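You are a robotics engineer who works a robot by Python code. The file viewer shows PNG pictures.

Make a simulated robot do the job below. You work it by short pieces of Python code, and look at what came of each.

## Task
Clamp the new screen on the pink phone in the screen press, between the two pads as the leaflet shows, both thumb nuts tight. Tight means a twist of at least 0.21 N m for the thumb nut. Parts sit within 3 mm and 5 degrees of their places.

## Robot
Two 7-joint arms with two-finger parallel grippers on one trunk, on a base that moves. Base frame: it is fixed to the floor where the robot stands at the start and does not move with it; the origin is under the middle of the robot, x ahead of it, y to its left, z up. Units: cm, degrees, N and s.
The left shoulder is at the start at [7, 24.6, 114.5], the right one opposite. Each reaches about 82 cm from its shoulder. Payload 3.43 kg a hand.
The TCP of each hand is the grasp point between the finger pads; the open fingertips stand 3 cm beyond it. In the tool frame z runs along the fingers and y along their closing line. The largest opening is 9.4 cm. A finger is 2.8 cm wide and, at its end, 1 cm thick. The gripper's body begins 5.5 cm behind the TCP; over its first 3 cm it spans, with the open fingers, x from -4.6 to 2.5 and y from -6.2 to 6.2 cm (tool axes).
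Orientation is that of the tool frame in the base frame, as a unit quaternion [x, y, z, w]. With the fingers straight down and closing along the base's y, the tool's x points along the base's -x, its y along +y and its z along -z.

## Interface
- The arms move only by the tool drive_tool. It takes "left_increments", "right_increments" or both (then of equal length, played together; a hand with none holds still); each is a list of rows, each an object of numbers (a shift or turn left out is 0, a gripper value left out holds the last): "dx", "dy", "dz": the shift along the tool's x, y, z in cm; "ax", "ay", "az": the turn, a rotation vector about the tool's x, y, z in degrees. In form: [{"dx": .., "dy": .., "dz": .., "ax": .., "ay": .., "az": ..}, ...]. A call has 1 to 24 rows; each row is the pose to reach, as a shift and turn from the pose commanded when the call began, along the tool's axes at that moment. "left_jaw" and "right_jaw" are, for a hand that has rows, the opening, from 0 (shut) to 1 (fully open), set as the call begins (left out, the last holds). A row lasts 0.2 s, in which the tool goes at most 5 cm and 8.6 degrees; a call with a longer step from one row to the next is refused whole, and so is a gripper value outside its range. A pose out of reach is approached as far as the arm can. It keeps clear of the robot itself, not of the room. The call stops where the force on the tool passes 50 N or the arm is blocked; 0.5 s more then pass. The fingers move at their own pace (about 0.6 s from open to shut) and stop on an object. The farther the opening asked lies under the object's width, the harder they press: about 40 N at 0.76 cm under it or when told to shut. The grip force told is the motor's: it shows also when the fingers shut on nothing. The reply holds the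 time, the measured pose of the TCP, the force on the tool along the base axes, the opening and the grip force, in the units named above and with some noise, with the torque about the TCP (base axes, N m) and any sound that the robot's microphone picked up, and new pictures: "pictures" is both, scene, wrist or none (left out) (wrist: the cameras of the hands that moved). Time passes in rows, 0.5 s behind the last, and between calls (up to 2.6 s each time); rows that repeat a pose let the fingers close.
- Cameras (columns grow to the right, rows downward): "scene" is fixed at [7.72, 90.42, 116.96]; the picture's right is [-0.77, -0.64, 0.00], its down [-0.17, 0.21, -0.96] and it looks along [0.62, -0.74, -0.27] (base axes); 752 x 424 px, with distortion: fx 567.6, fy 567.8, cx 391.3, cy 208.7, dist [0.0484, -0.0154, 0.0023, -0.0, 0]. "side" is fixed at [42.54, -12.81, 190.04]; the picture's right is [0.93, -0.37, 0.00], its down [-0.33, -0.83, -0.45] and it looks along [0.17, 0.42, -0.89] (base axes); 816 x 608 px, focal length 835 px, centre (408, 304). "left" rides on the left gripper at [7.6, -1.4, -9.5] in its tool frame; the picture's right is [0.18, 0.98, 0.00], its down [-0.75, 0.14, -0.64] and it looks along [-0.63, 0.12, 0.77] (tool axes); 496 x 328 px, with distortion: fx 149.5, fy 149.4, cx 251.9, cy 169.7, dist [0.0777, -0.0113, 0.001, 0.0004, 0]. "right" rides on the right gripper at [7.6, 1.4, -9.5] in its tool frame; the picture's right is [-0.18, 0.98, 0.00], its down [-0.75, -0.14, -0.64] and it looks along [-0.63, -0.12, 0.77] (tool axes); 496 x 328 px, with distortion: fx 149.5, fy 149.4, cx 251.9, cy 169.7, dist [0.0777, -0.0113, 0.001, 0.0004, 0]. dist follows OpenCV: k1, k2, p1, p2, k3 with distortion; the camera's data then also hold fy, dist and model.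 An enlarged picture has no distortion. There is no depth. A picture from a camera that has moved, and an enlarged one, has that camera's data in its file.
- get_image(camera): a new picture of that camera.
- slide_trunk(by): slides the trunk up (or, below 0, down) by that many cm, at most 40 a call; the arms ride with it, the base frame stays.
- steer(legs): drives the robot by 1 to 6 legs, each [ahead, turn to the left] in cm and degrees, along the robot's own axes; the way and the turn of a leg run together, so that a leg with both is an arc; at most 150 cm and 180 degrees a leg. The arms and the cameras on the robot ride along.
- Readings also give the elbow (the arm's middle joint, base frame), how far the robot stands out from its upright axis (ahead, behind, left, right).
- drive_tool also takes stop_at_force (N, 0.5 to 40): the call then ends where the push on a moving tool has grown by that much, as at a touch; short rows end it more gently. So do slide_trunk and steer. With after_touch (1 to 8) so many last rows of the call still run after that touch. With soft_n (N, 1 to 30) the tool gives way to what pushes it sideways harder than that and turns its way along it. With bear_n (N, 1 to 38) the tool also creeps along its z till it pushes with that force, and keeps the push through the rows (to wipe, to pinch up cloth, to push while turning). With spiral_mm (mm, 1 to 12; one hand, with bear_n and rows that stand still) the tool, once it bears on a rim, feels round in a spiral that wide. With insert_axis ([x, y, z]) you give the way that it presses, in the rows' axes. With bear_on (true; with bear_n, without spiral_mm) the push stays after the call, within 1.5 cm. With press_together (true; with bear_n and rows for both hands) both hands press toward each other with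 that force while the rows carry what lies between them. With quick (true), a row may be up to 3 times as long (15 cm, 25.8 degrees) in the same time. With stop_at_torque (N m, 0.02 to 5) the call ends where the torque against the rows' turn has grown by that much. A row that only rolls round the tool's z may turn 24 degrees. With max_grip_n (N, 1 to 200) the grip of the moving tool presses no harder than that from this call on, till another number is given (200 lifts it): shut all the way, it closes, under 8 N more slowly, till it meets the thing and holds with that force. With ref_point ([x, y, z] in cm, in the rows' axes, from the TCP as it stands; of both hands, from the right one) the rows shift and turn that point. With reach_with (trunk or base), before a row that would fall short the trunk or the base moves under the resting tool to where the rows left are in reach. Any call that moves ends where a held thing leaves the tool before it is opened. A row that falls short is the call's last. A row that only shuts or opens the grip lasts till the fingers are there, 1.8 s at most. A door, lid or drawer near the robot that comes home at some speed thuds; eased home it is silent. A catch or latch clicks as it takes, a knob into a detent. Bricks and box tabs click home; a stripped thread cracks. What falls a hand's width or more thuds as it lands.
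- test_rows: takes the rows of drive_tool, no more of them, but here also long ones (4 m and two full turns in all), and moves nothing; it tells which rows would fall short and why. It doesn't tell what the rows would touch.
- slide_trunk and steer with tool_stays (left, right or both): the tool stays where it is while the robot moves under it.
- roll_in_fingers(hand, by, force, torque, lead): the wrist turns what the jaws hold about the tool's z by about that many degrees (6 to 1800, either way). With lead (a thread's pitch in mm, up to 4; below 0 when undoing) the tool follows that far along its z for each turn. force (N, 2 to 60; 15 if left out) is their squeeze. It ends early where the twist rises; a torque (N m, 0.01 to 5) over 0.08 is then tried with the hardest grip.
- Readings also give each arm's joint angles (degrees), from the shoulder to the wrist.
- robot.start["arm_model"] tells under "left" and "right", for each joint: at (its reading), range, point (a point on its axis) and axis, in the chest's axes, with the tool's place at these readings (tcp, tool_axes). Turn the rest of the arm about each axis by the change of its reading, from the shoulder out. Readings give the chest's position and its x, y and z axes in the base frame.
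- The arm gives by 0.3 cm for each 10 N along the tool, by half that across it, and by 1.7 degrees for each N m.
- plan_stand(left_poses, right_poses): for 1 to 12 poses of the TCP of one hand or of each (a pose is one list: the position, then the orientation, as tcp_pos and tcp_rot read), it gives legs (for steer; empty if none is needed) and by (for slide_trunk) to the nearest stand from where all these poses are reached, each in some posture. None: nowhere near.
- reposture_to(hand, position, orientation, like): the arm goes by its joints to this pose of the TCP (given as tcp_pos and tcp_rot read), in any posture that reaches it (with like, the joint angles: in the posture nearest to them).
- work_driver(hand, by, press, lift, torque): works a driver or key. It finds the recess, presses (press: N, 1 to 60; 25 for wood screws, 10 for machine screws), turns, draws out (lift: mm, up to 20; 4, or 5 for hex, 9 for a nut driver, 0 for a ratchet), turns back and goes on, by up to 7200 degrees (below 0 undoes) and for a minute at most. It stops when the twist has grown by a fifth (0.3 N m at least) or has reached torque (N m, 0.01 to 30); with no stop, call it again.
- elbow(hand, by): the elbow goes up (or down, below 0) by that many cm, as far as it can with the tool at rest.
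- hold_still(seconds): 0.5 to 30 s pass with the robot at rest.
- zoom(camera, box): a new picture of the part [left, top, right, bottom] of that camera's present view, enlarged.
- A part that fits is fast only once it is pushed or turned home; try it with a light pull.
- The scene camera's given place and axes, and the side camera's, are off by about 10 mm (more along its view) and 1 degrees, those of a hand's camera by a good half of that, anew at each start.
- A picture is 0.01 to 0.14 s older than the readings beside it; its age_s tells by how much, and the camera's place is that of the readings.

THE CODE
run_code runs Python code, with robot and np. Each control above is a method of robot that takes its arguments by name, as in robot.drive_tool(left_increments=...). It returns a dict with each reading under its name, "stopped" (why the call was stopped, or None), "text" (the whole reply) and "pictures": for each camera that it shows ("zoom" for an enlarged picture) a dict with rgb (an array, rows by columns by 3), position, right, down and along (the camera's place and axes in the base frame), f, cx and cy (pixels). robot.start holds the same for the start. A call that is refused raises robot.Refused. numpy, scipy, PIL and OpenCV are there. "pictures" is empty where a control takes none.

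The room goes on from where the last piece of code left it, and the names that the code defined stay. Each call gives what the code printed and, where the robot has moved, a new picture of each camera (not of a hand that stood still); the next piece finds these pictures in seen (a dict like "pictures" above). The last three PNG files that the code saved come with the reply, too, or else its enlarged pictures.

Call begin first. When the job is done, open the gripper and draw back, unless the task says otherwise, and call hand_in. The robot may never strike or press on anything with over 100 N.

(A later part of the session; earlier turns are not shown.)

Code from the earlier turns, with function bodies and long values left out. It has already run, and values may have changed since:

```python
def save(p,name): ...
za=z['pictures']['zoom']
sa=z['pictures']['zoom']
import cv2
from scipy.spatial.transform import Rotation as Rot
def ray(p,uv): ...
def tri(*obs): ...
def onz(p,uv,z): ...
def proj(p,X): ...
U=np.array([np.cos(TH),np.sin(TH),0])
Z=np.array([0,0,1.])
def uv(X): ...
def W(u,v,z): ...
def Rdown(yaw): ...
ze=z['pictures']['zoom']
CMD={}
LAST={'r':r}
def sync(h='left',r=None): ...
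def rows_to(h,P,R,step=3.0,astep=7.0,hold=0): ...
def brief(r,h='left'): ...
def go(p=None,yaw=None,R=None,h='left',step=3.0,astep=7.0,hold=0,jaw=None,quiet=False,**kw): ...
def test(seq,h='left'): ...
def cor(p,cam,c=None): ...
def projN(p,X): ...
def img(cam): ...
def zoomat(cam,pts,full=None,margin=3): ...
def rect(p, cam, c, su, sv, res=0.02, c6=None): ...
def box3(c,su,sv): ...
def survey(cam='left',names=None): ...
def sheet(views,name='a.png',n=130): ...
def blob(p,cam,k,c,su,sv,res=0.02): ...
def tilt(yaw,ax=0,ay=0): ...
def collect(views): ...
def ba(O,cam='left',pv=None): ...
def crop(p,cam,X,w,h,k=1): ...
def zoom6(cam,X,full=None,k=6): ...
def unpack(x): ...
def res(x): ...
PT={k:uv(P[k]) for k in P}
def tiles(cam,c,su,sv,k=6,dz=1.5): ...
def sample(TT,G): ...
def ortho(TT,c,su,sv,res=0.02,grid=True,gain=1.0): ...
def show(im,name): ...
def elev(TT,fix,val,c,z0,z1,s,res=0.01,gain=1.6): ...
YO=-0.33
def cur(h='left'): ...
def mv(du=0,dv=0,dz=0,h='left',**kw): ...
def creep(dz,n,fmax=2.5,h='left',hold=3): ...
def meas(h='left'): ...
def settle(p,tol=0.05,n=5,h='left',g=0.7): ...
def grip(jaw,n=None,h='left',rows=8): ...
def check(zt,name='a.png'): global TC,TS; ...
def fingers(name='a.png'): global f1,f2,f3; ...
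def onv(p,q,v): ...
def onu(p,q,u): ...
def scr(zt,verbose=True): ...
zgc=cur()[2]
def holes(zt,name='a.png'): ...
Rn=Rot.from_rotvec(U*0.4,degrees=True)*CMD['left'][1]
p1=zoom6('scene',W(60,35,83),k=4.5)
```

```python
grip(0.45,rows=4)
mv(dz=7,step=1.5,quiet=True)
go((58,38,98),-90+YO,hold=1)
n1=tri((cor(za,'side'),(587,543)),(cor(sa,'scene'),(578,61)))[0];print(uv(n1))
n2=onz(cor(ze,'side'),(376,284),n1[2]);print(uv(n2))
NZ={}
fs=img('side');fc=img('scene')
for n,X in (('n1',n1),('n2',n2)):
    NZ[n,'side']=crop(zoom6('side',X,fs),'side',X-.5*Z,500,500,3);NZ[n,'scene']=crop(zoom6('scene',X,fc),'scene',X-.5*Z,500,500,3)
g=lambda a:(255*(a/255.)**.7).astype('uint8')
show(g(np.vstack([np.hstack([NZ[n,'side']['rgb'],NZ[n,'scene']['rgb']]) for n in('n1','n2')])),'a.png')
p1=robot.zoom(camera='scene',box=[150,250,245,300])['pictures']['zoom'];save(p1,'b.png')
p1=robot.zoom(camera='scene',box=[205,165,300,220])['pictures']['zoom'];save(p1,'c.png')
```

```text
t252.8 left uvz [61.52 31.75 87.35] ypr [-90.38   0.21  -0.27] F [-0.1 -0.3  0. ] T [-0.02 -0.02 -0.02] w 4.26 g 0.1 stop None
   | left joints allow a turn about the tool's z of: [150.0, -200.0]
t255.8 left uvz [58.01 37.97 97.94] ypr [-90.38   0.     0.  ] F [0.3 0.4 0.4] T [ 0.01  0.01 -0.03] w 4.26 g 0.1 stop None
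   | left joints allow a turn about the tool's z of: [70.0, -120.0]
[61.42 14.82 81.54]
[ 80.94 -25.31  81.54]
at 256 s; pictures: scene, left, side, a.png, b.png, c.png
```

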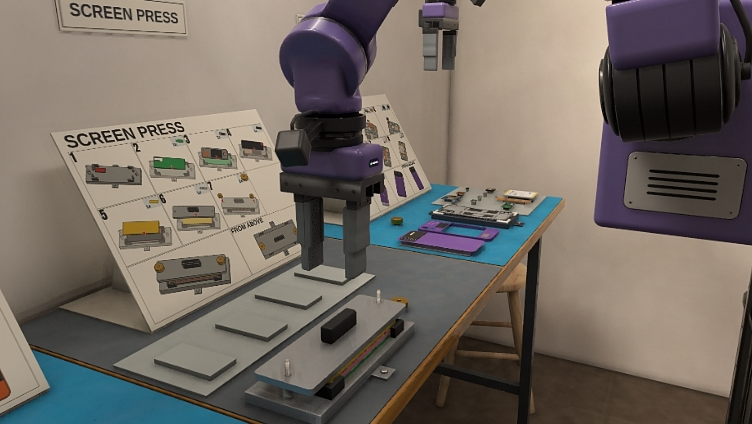

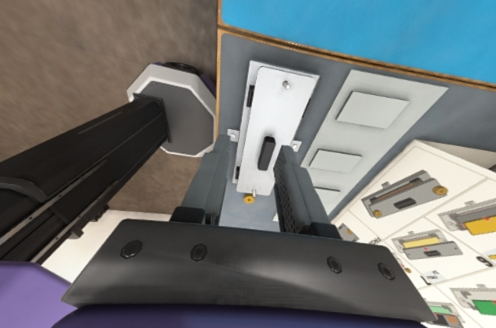

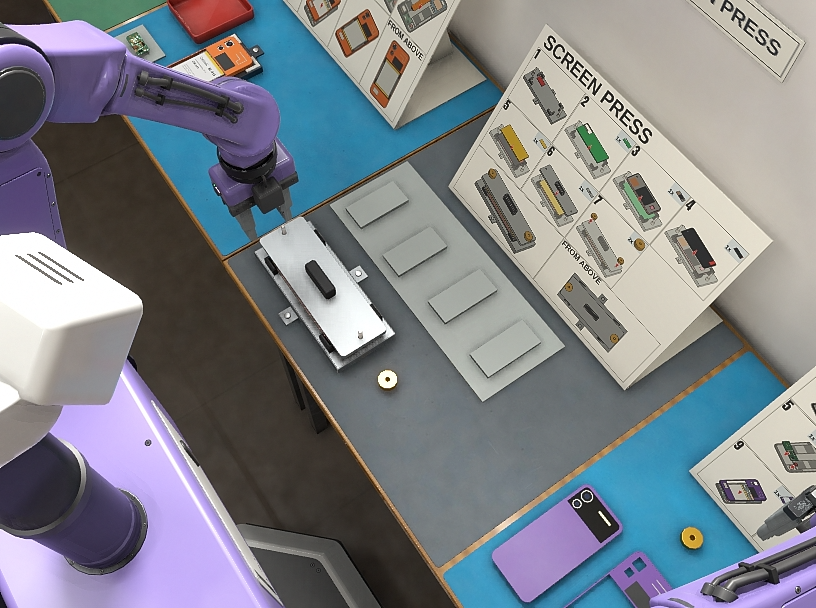

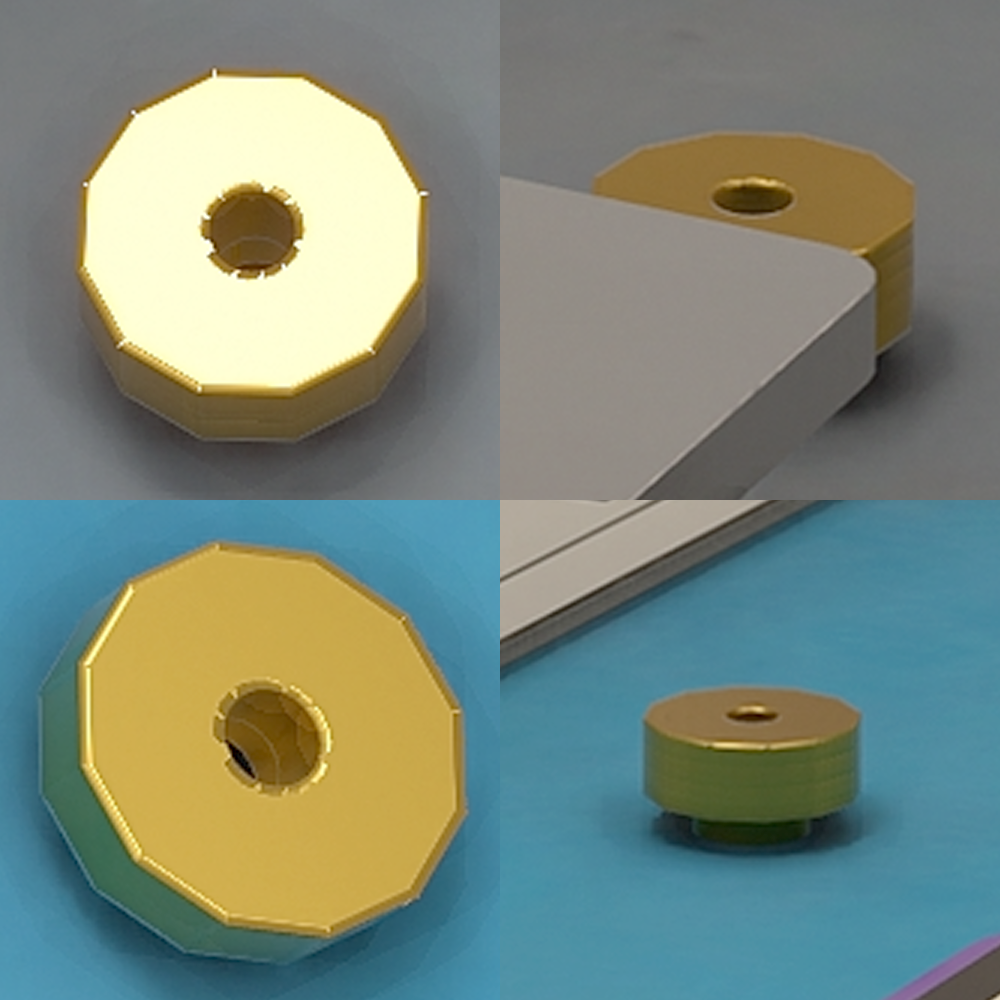

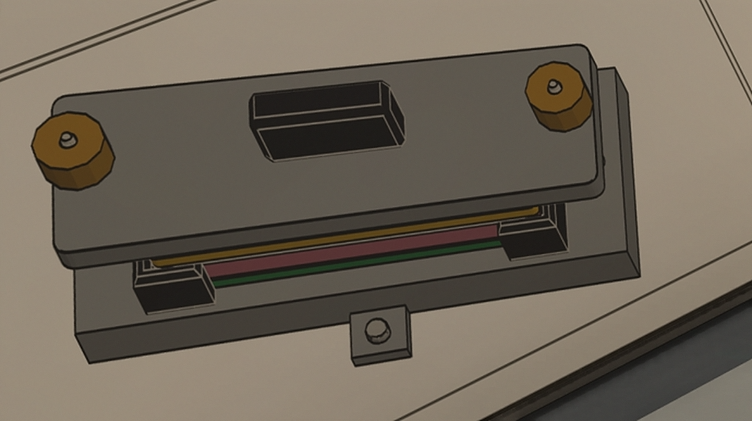

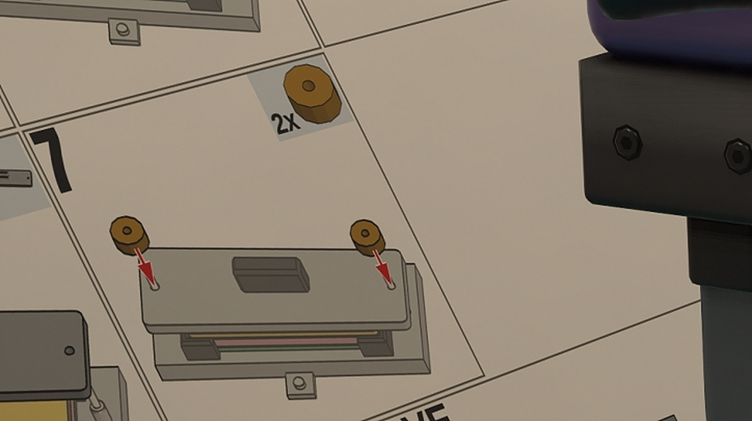

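```python
def nutfit(p,cam,verts,z):
    Q=np.array([uv(onz(cor(p,cam),q,z))[:2] for q in verts]);c=Q.mean(0);d=Q-c
    a=np.degrees(np.angle(np.exp(12j*np.arctan2(d[:,1],d[:,0])).mean()))/12
    print('centre',c,'R',np.linalg.norm(d,axis=1).mean(),'vertex angle',a,'flat normal',a+15);return c,a+15
X,e=tri((cor(NZ['n1','side'],'side'),(253,230)),(cor(NZ['n1','scene'],'scene'),(254,195)));print(uv(X),e)
X,e=tri((cor(NZ['n2','side'],'side'),(273,236)),(cor(NZ['n2','scene'],'scene'),(252,213)));print(uv(X),e)
c1,a1=nutfit(NZ['n1','side'],'side',[(215,71),(305,74),(380,118),(424,193),(421,278),(375,350),(294,392),(201,390),(122,346),(81,270),(86,185),(133,112)],81.52)
c2,a2=nutfit(NZ['n2','side'],'side',[(218,44),(319,55),(406,117),(461,210),(466,312),(419,396),(331,437),(227,424),(137,361),(82,266),(81,165),(131,84)],81.52)
go((61.4,14.8,92),-90,jaw=0.45)
```

```text
[61.43 14.8  81.54] [0.01, 0.01]
[ 80.93 -25.29  81.57] [0.0, 0.0]
centre [61.43 14.8 ] R 1.362848936646741 vertex angle 8.541965619538628 flat normal 23.54196561953863
centre [ 80.94 -25.31] R 1.378627829092837 vertex angle 2.941174372364161 flat normal 17.94117437236416
t258.3 left uvz [61.36 14.83 91.8 ] ypr [-89.87   0.18   0.14] F [ 0.5 -0.2 -0.8] T [ 0.02  0.02 -0.04] w 4.26 g 0.0 stop None
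   | left joints allow a turn about the tool's z of: [180.0, -20.0]
at 258 s; pictures: scene, left, side
```

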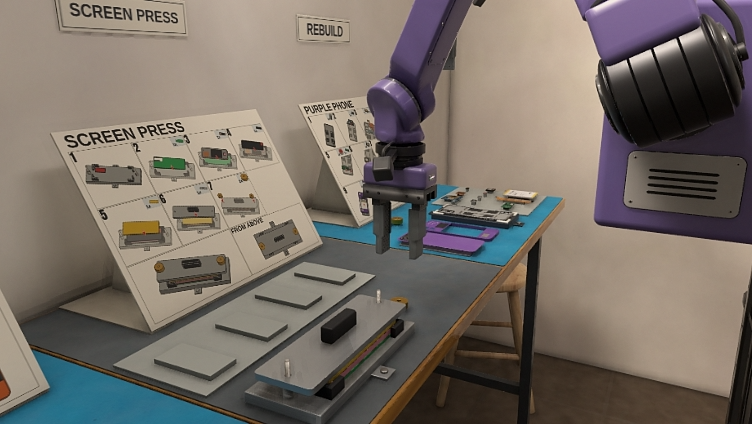

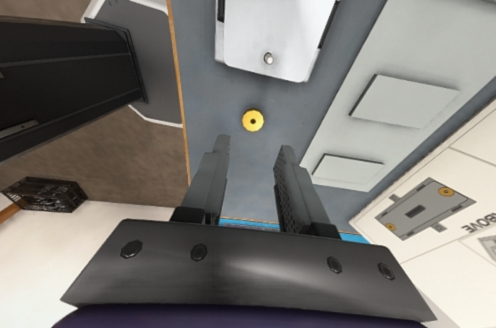

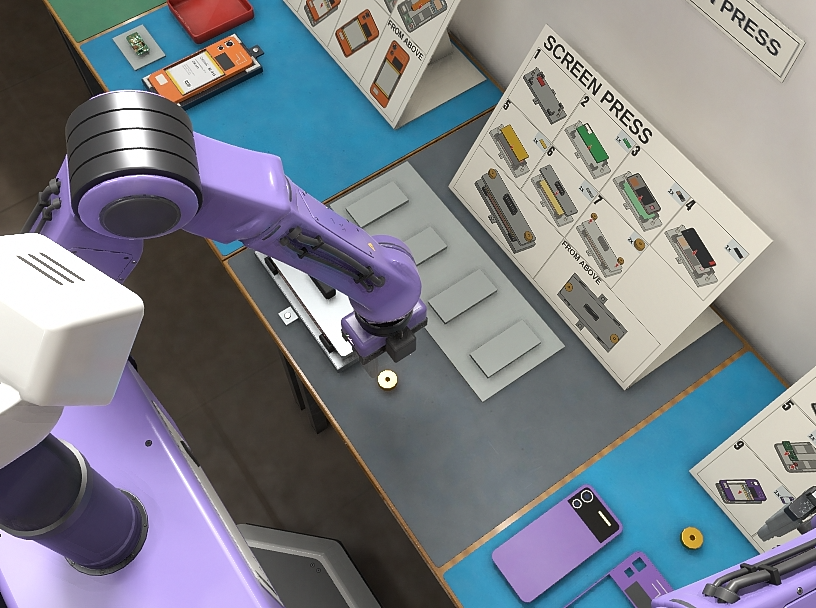

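```python
go((61.36,14.85,86),-96.5,jaw=0.40,step=1.5,quiet=True)
go((61.36,14.85,83.65),step=.6,hold=3,stop_at_force=6)
def toolframe(p,X,h='left'):
    # point in the tool frame of the reading that goes with picture p
    return Rot.from_quat(LAST['r'][h+'_tcp_rot']).inv().apply(X-np.array(LAST['r'][h+'_tcp_pos']))
def wristview(zt,name='a.png',h='left',s=6):
    P0=np.array(LAST['r'][h+'_tcp_pos']);R=Rot.from_quat(LAST['r'][h+'_tcp_rot'])
    p=zoom6(h,P0+R.apply([0,0,zt]),k=4.5)
    n=int(s/.01);a=(np.arange(n)+.5)*.01-s/2
    G=P0+R.apply(np.stack(np.broadcast_arrays(-a[:,None],a[None,:],zt),-1).reshape(-1,3)).reshape(n,n,3)
    im=sample((h,[p]),G);im=(255*(im/255.)**.7).astype('uint8')
    cv2.line(im,(n//2,0),(n//2,n),(0,255,255),1);cv2.line(im,(0,n//2),(n,n//2),(0,255,255),1);cv2.circle(im,(n//2,n//2),136,(255,0,255),1)
    show(im,name);return p
pw=wristview(2.05)
p1=crop(zoom6('side',W(61.43,14.8,81.5)),'side',W(61.43,14.8,81.5),700,600,2);save(p1,'b.png')
```

```text
t261.4 left uvz [61.47 14.72 83.56] ypr [-96.31   0.07  -0.09] F [-0.2 -1.5 -0.3] T [-0.01  0.   -0.01] w 3.74 g 0.2 stop None
   | left joints allow a turn about the tool's z of: [170.0, 0.0]
at 261 s; pictures: scene, left, side, a.png, b.png
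```

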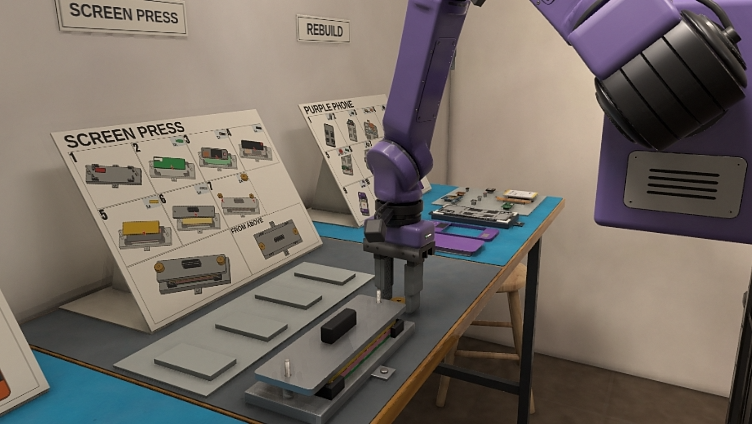

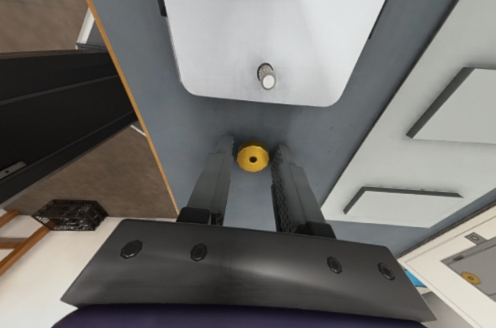

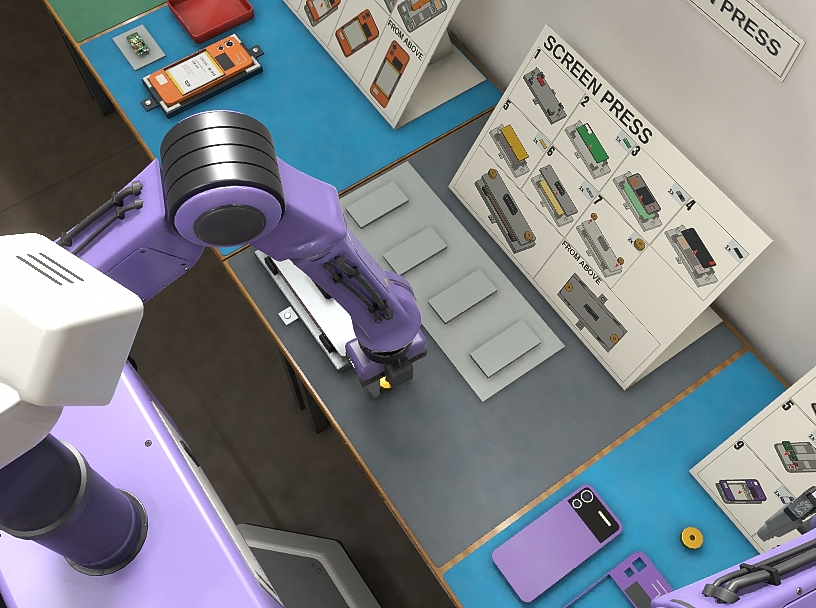

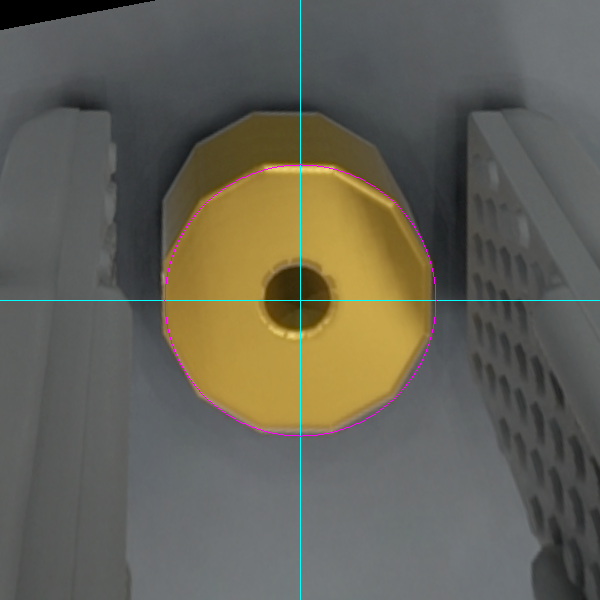

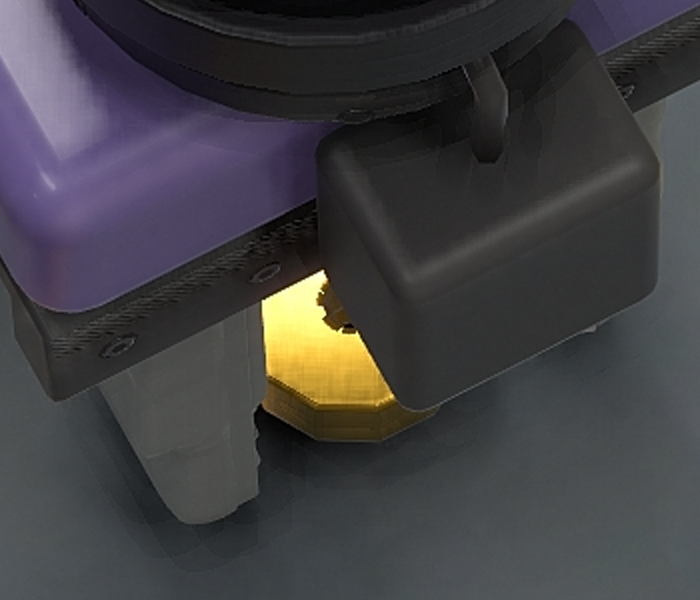

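```python
grip(0,20); zgc=cur()[2]
mv(dz=1.5,step=.5,quiet=True)
mv(dz=8.5,step=2,quiet=True)
go((61.48,42.04,93.6),-90,step=2.5,hold=1)
go((61.48,42.04,92.0),step=1,hold=3)
pw=wristview(2.05)
def nutlook(n,name='b.png'):
    zt=cur()[2]-zgc+81.54; c=PT[n]
    pc=zoom6('scene',W(c[0],c[1],zt-1.5)); ps=zoom6('side',W(c[0],c[1],zt-1.5))
    pc=crop(pc,'scene',W(c[0],c[1],(zt+84.5)/2),500,700,2); ps=crop(ps,'side',W(c[0],c[1],zt-1.5),500,700,2)
    ims=[]
    for p,cam in ((pc,'scene'),(ps,'side')):
        im=(255*(p['rgb']/255.)**.65).astype('uint8').copy()
        for z,r in ((zt,.38),(zt-1.5,.75),(85.7,.2)):
            t=np.linspace(0,2*np.pi,40);q=projN(cor(p,cam),np.array([W(c[0]+r*np.cos(a),c[1]+r*np.sin(a),z) for a in t]))
            cv2.polylines(im,[np.round(q*16).astype('int32')],True,(255,0,255),1,cv2.LINE_AA,4)
        ims.append(im)
    show(np.hstack(ims),name);return pc,ps
pc,ps=nutlook('A')
```

```text
t264.0 left uvz [61.32 14.85 83.64] ypr [-96.31   0.07  -0.09] F [ 0.  -0.7  0.8] T [ 0.03  0.   -0.03] w 2.6 g 19.8 stop None
   | left joints allow a turn about the tool's z of: [170.0, 0.0]
t269.7 left uvz [61.48 41.99 93.62] ypr [-90.22   0.21  -0.27] F [ 0.5  0.  -0.9] T [-0.02  0.   -0.02] w 2.6 g 19.3 stop None
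   | left joints allow a turn about the tool's z of: [120.0, -200.0]
t270.8 left uvz [61.46 42.08 91.91] ypr [-90.22   0.21  -0.27] F [-0.4 -0.3 -0.5] T [0.   0.01 0.02] w 2.6 g 19.5 stop None
   | left joints allow a turn about the tool's z of: [130.0, -230.0]
at 271 s; pictures: scene, left, side, a.png, b.png
```

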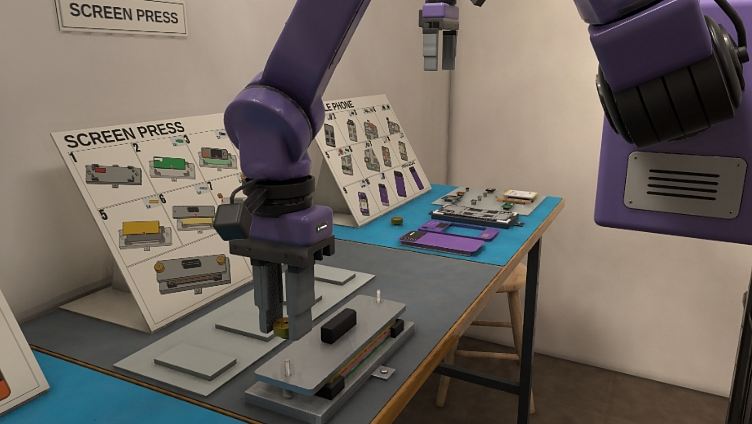

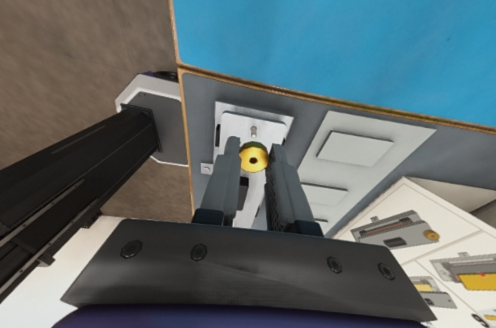

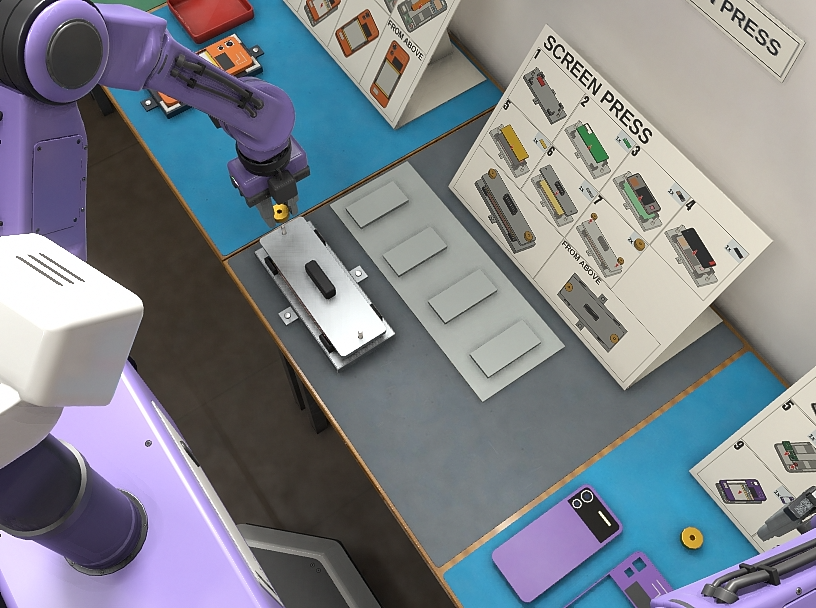

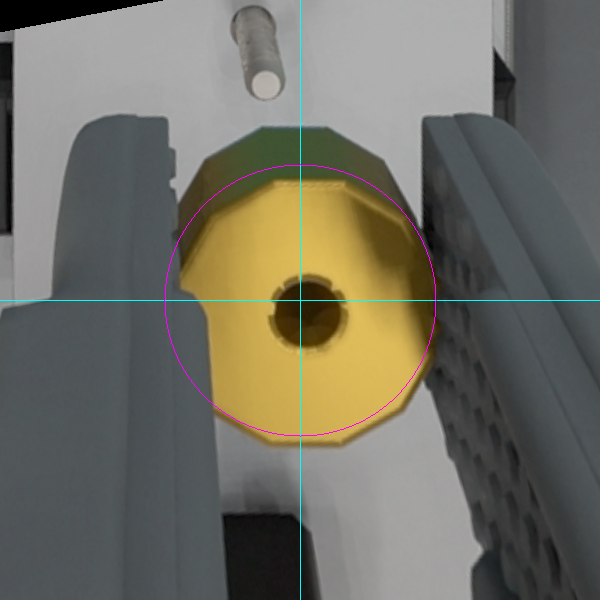

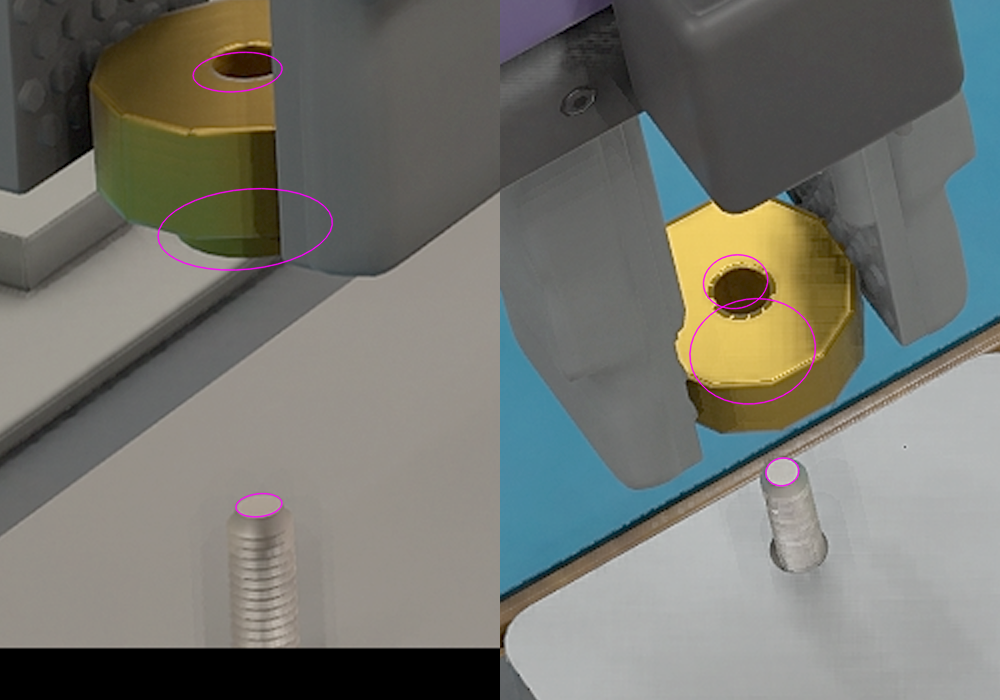

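```python
X,e=tri((cor(pc,'scene'),(252,59)),(cor(ps,'side'),(243,290)));X=uv(X);print(X,e,PT['A']-X,cur()-X)
OFFN=cur()-X
go((PT['A'][0]+OFFN[0],PT['A'][1]+OFFN[1],85.7+1.52+0.25+OFFN[2]),step=.5,hold=3)
pc,ps=nutlook('A')
```

```text
[61.57 41.82 89.93] [0.01, 0.01] [ 0.01  0.19 -4.24] [-0.09  0.22  2.07]
t272.5 left uvz [61.44 42.27 89.51] ypr [-90.22   0.23  -0.11] F [ 1.  -0.5 -0.9] T [0.   0.01 0.01] w 2.6 g 19.6 stop None
   | left joints allow a turn about the tool's z of: [140.0, -290.0]
at 273 s; pictures: scene, left, side, b.png
```

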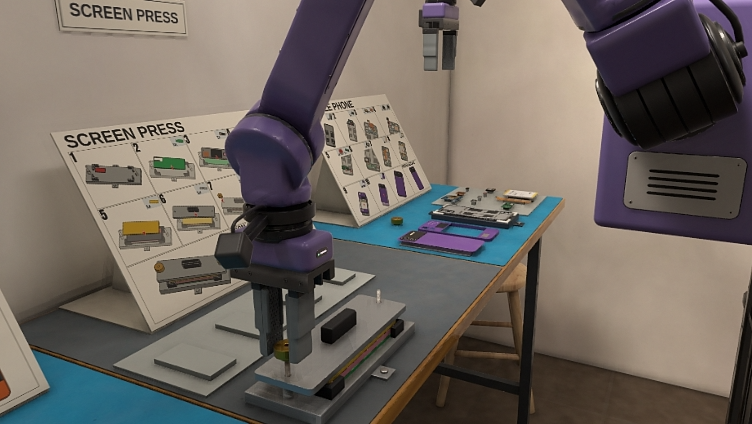

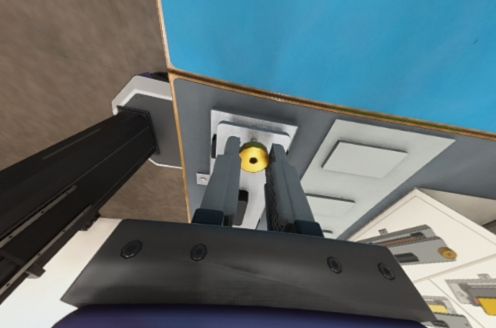

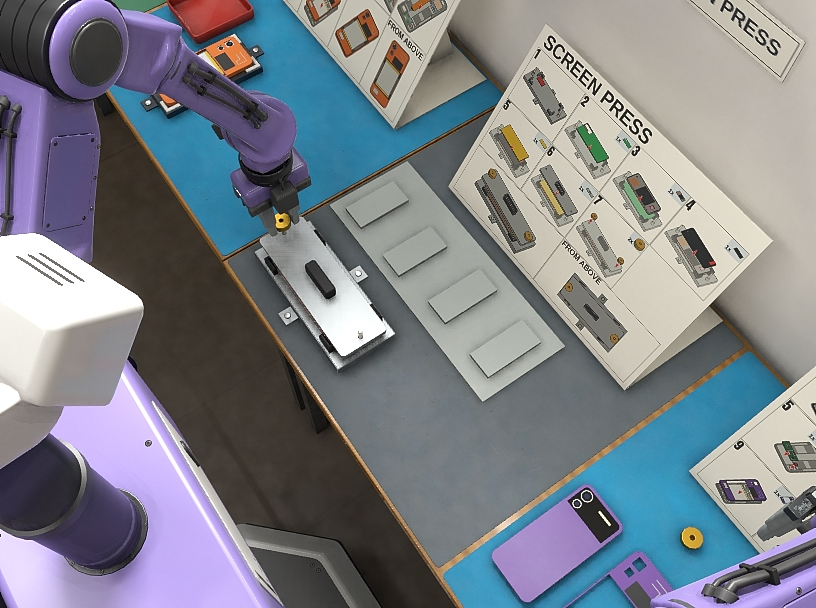

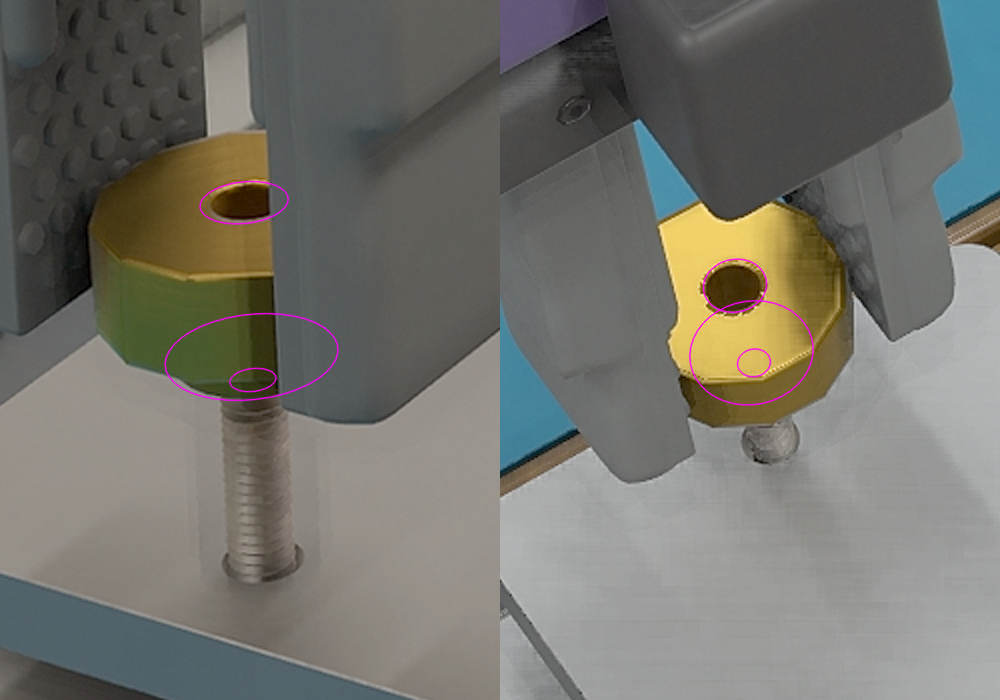

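```python
mv(0.02,0.01,-0.15,hold=2,quiet=True)
r=creep(-0.08,10,fmax=3.2,hold=4)
pc,ps=nutlook('A')
```

```text
cmd [61.51 42.24 89.31] meas [61.53 42.12 89.32] F [ 0.1  -0.02 -0.1 ] T [-0.01 -0.03 -0.01]
cmd [61.51 42.24 89.23] meas [61.56 42.13 89.28] F [-0.19  0.05 -0.6 ] T [-0.   -0.01  0.  ]
cmd [61.51 42.24 89.15] meas [61.61 42.26 89.19] F [ 0.33  0.54 -0.1 ] T [-0.01 -0.01 -0.04]
cmd [61.51 42.24 89.07] meas [61.43 42.28 89.08] F [ 0.58  0.28 -1.1 ] T [ 0.04  0.02 -0.02]
cmd [61.51 42.24 88.99] meas [61.43 42.28 89.08] F [0.72 0.86 0.2 ] T [-0.    0.03  0.  ]
cmd [61.51 42.24 88.91] meas [61.59 42.2  88.82] F [-0.09  0.94  0.  ] T [-0.   -0.05 -0.01]
cmd [61.51 42.24 88.83] meas [61.51 42.27 88.81] F [0.1  1.31 0.7 ] T [-0.   -0.02 -0.05]
cmd [61.51 42.24 88.75] meas [61.55 42.31 88.65] F [0.06 0.7  0.2 ] T [-0.01 -0.04 -0.02]
cmd [61.51 42.24 88.67] meas [61.56 42.32 88.62] F [-0.11  0.85  0.3 ] T [-0.01 -0.02  0.  ]
cmd [61.51 42.24 88.59] meas [61.48 42.3  88.48] F [-0.08  0.53  0.  ] T [ 0.04 -0.01  0.  ]
at 285 s; pictures: scene, left, side, b.png
```

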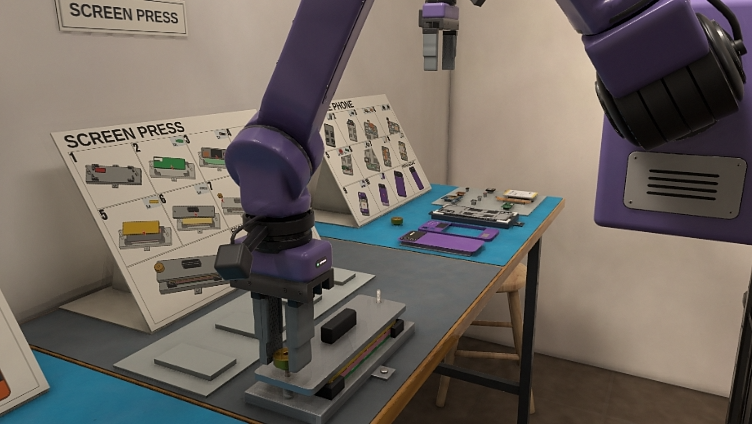

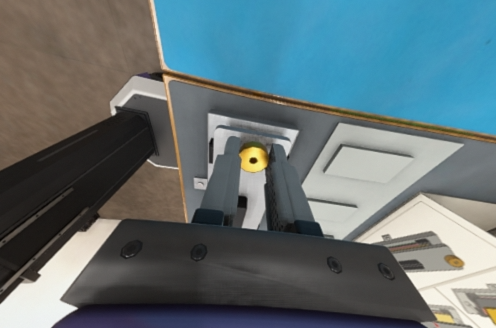

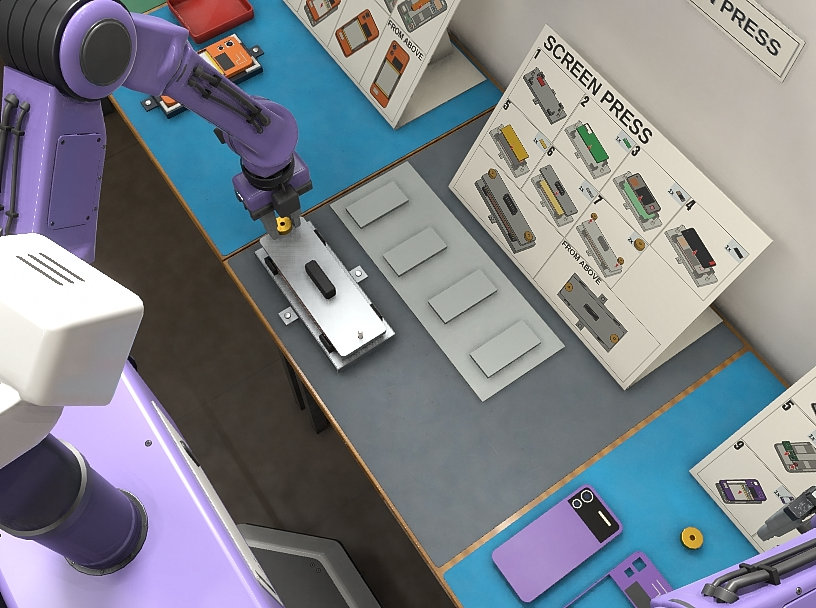

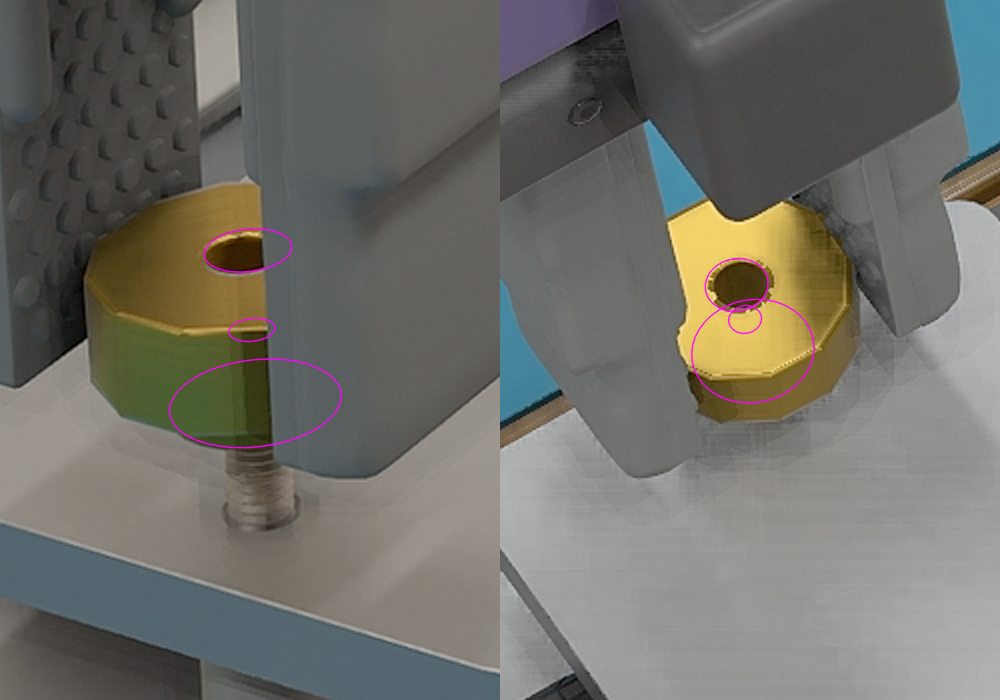

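```python
r=creep(-0.08,14,fmax=3.2,hold=4)
pc,ps=nutlook('A');print(cur()[2]-OFFN[2])
```

```text
cmd [61.51 42.24 88.51] meas [61.43 42.17 88.53] F [-0.06  0.63  0.6 ] T [ 0.01 -0.02  0.03]
cmd [61.51 42.24 88.43] meas [61.49 42.08 88.29] F [-0.22  0.36  1.3 ] T [ 0.01 -0.    0.01]
cmd [61.51 42.24 88.35] meas [61.52 42.08 88.25] F [-0.04  1.14  0.8 ] T [-0.01  0.02 -0.01]
cmd [61.51 42.24 88.27] meas [61.44 42.19 88.33] F [0.07 0.29 0.1 ] T [-0.02  0.01  0.03]
cmd [61.51 42.24 88.19] meas [61.59 42.19 88.15] F [1.54 0.87 0.3 ] T [-0.02 -0.01  0.  ]
cmd [61.51 42.24 88.11] meas [61.6  42.2  88.11] F [-0.13  0.75  1.5 ] T [ 0.03 -0.01  0.01]
cmd [61.51 42.24 88.03] meas [61.65 42.25 88.03] F [0.62 0.88 0.9 ] T [-0.02  0.    0.03]
cmd [61.51 42.24 87.95] meas [61.5  42.27 87.94] F [ 0.22  1.39 -0.7 ] T [ 0.01 -0.03  0.  ]
cmd [61.51 42.24 87.87] meas [61.49 42.28 87.94] F [-0.52  2.18  1.3 ] T [-0.02 -0.06  0.01]
cmd [61.51 42.24 87.79] meas [61.49 42.28 87.94] F [0.39 1.66 4.4 ] T [-0.02 -0.01  0.04]
85.72000000000003
at 297 s; pictures: scene, left, side, b.png
```

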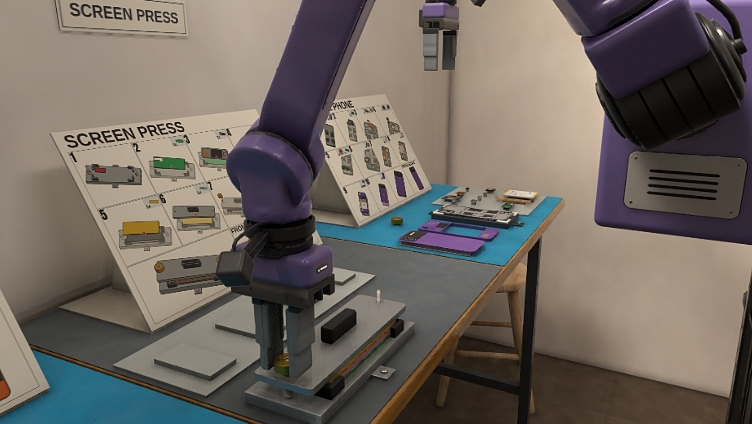

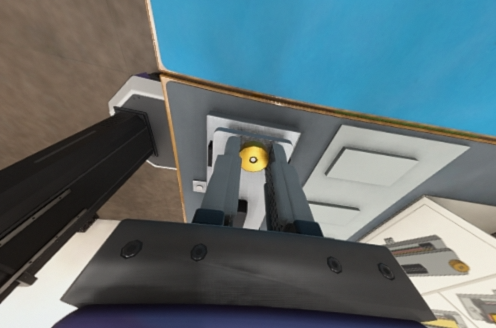

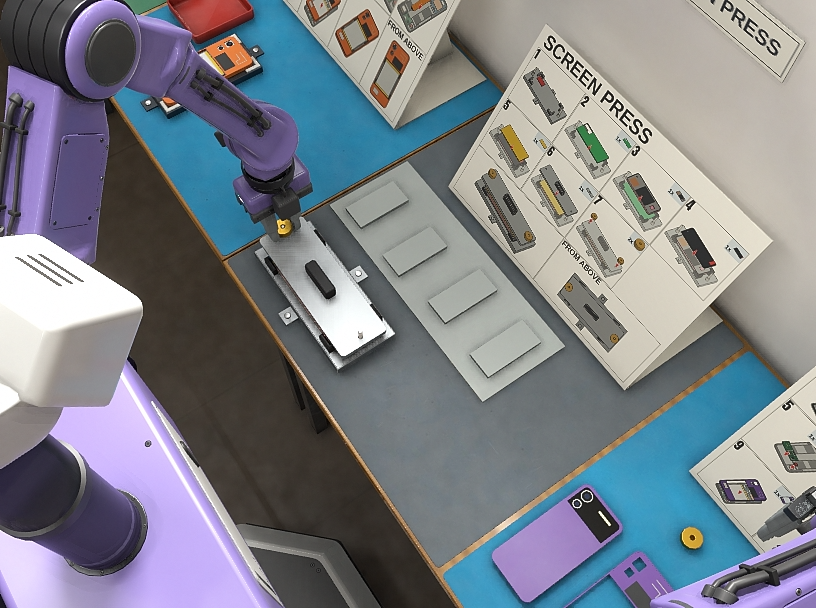

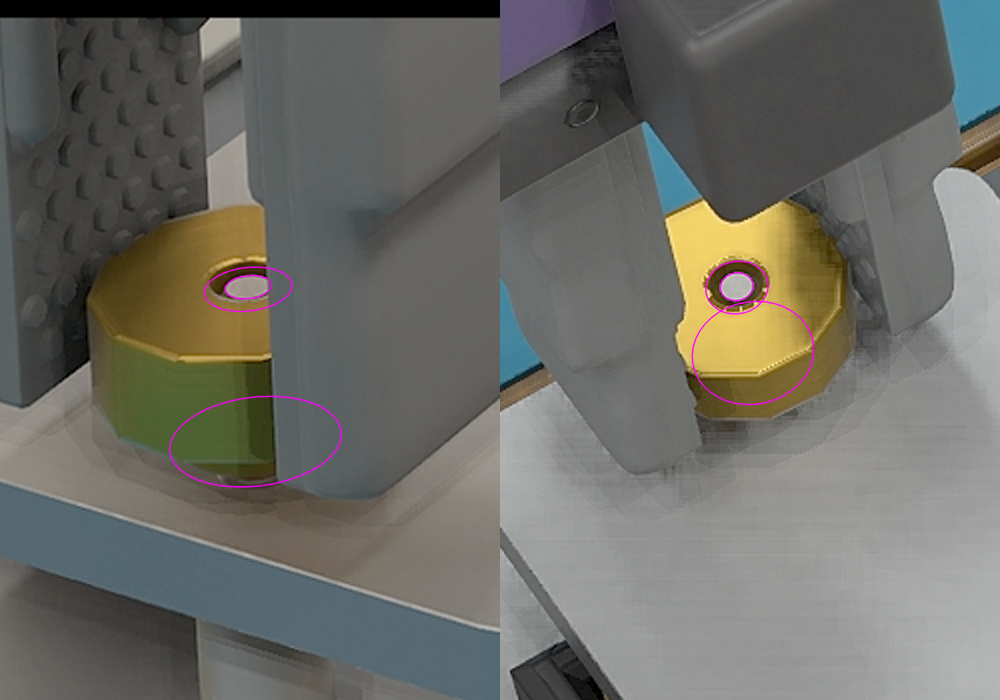

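```python
def turn(deg,ref=(0,0,0),dz=0,astep=8,h='left',hold=2,**kw):
    n=int(np.ceil(abs(deg)/astep));ref=np.array(ref,float);rows=[]
    for k in range(1,n+1):
        a=deg*k/n;d=ref-Rot.from_euler('z',a,degrees=True).apply(ref)+[0,0,dz*k/n]
        rows.append(dict(dx=float(d[0]),dy=float(d[1]),dz=float(d[2]),az=float(a)))
    rows+=[rows[-1]]*hold
    r=robot.drive_tool(**{h+'_increments':rows},**kw);LAST['r']=r
    if r['stopped']: sync(h)
    else:
        q=rows[-1];P0,R0=CMD[h];CMD[h]=[P0+R0.apply([q['dx'],q['dy'],q['dz']]),R0*Rot.from_euler('z',deg,degrees=True)]
    brief(r,h);return r
ref=(-0.13,0,0)
r=turn(-120,ref)
r=turn(120,ref,dz=0.033,stop_at_torque=0.1)
if not r['stopped']: r=turn(120,ref,dz=0.033,stop_at_torque=0.1)
pc,ps=nutlook('A')
```

```text
t300.8 left uvz [61.48 41.96 87.82] ypr [29.62  0.23  0.03] F [ 0.   0.2 -0.1] T [-0.01  0.02 -0.23] w 2.71 g 22.0 stop None
   | left joints allow a turn about the tool's z of: [250.0, -200.0]
t304.4 left uvz [61.38 42.13 87.74] ypr [-89.8    0.09   0.07] F [ 1.6 -1.5  0. ] T [-0.03  0.    0.03] w 2.71 g 21.3 stop None
   | left joints allow a turn about the tool's z of: [130.0, -320.0]
t307.9 left uvz [61.54 42.05 87.77] ypr [150.36  -0.11   0.04] F [-0.5 -1.5  0.6] T [-0.02  0.02  0.02] w 2.71 g 22.1 stop None
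   | left joints allow a turn about the tool's z of: [10.0, -360.0]
at 308 s; pictures: scene, left, side, b.png
```

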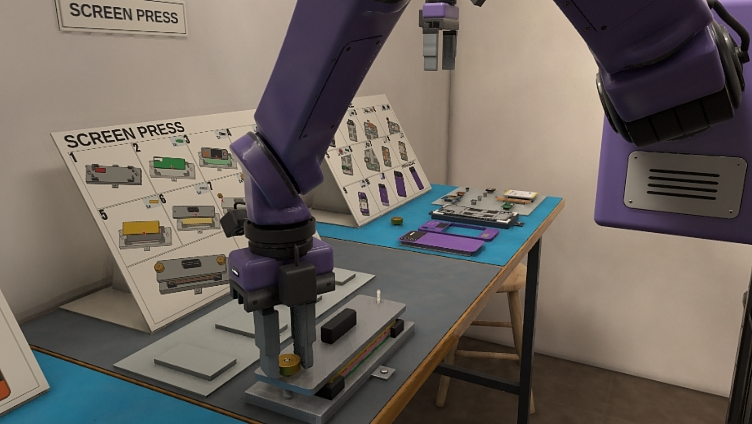

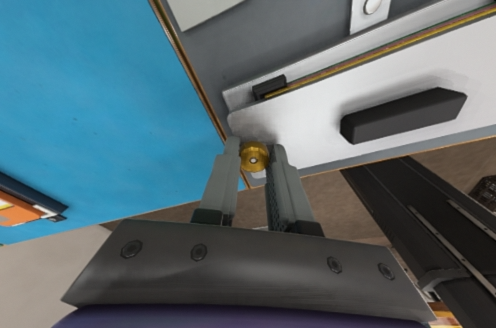

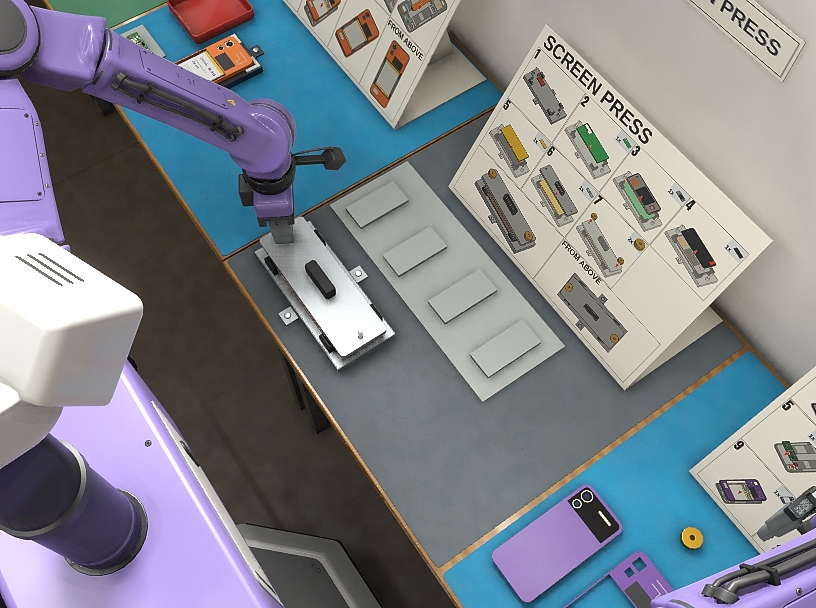

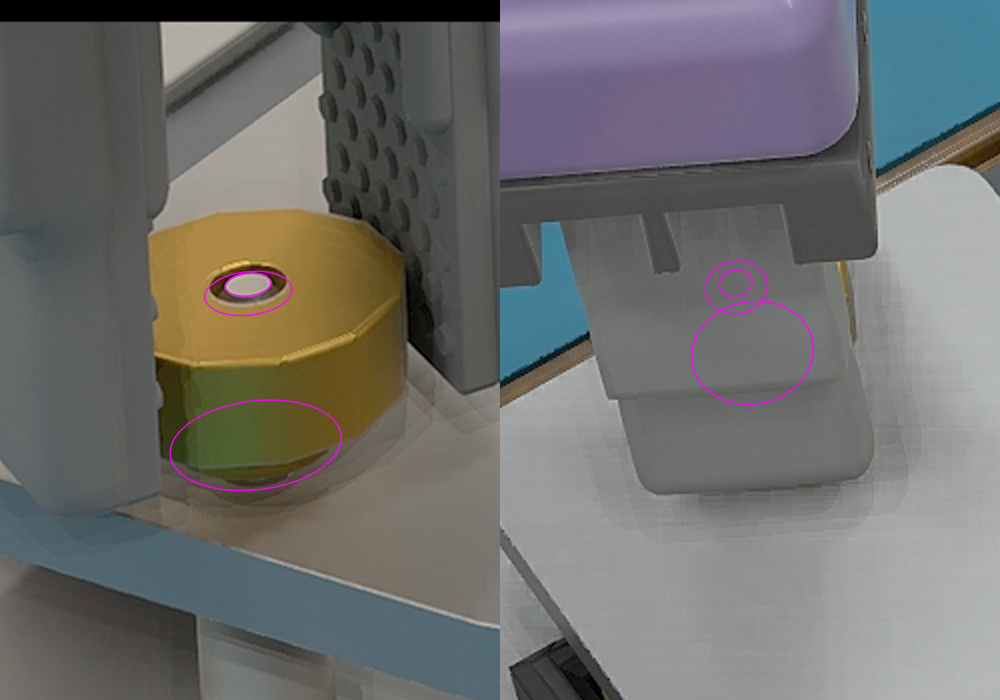

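```python
grip(0.38,rows=3)
go((61.50,42.09,87.72),-150,quiet=True)
go((61.50,42.09,87.72),-90,hold=2)
r=robot.roll_in_fingers(hand='left',by=720,force=12,torque=0.06,lead=1);LAST['r']=r;brief(r)
sync()
pc,ps=nutlook('A')
```

```text
t309.0 left uvz [61.55 42.06 87.75] ypr [150.25  -0.06   0.15] F [ 0.  -0.8 -0.2] T [ 0.03  0.   -0.02] w 3.63 g 0.0 stop None
   | left joints allow a turn about the tool's z of: [10.0, -360.0]
t313.7 left uvz [61.46 42.08 87.63] ypr [-89.8   -0.09  -0.07] F [0.  0.8 0.8] T [-0.02  0.   -0.04] w 3.63 g 0.1 stop None
   | left joints allow a turn about the tool's z of: [130.0, -320.0]
t364.9 left uvz [61.52 42.02 87.4 ] ypr [-90.13   0.12  -0.34] F [-0.9 -0.2  0.2] T [ 0.03  0.01 -0.01] w 4.08 g 0.0 stop None
   | fingers rolled: 720.0
   | strokes: 6
at 365 s; pictures: scene, left, side, b.png
```

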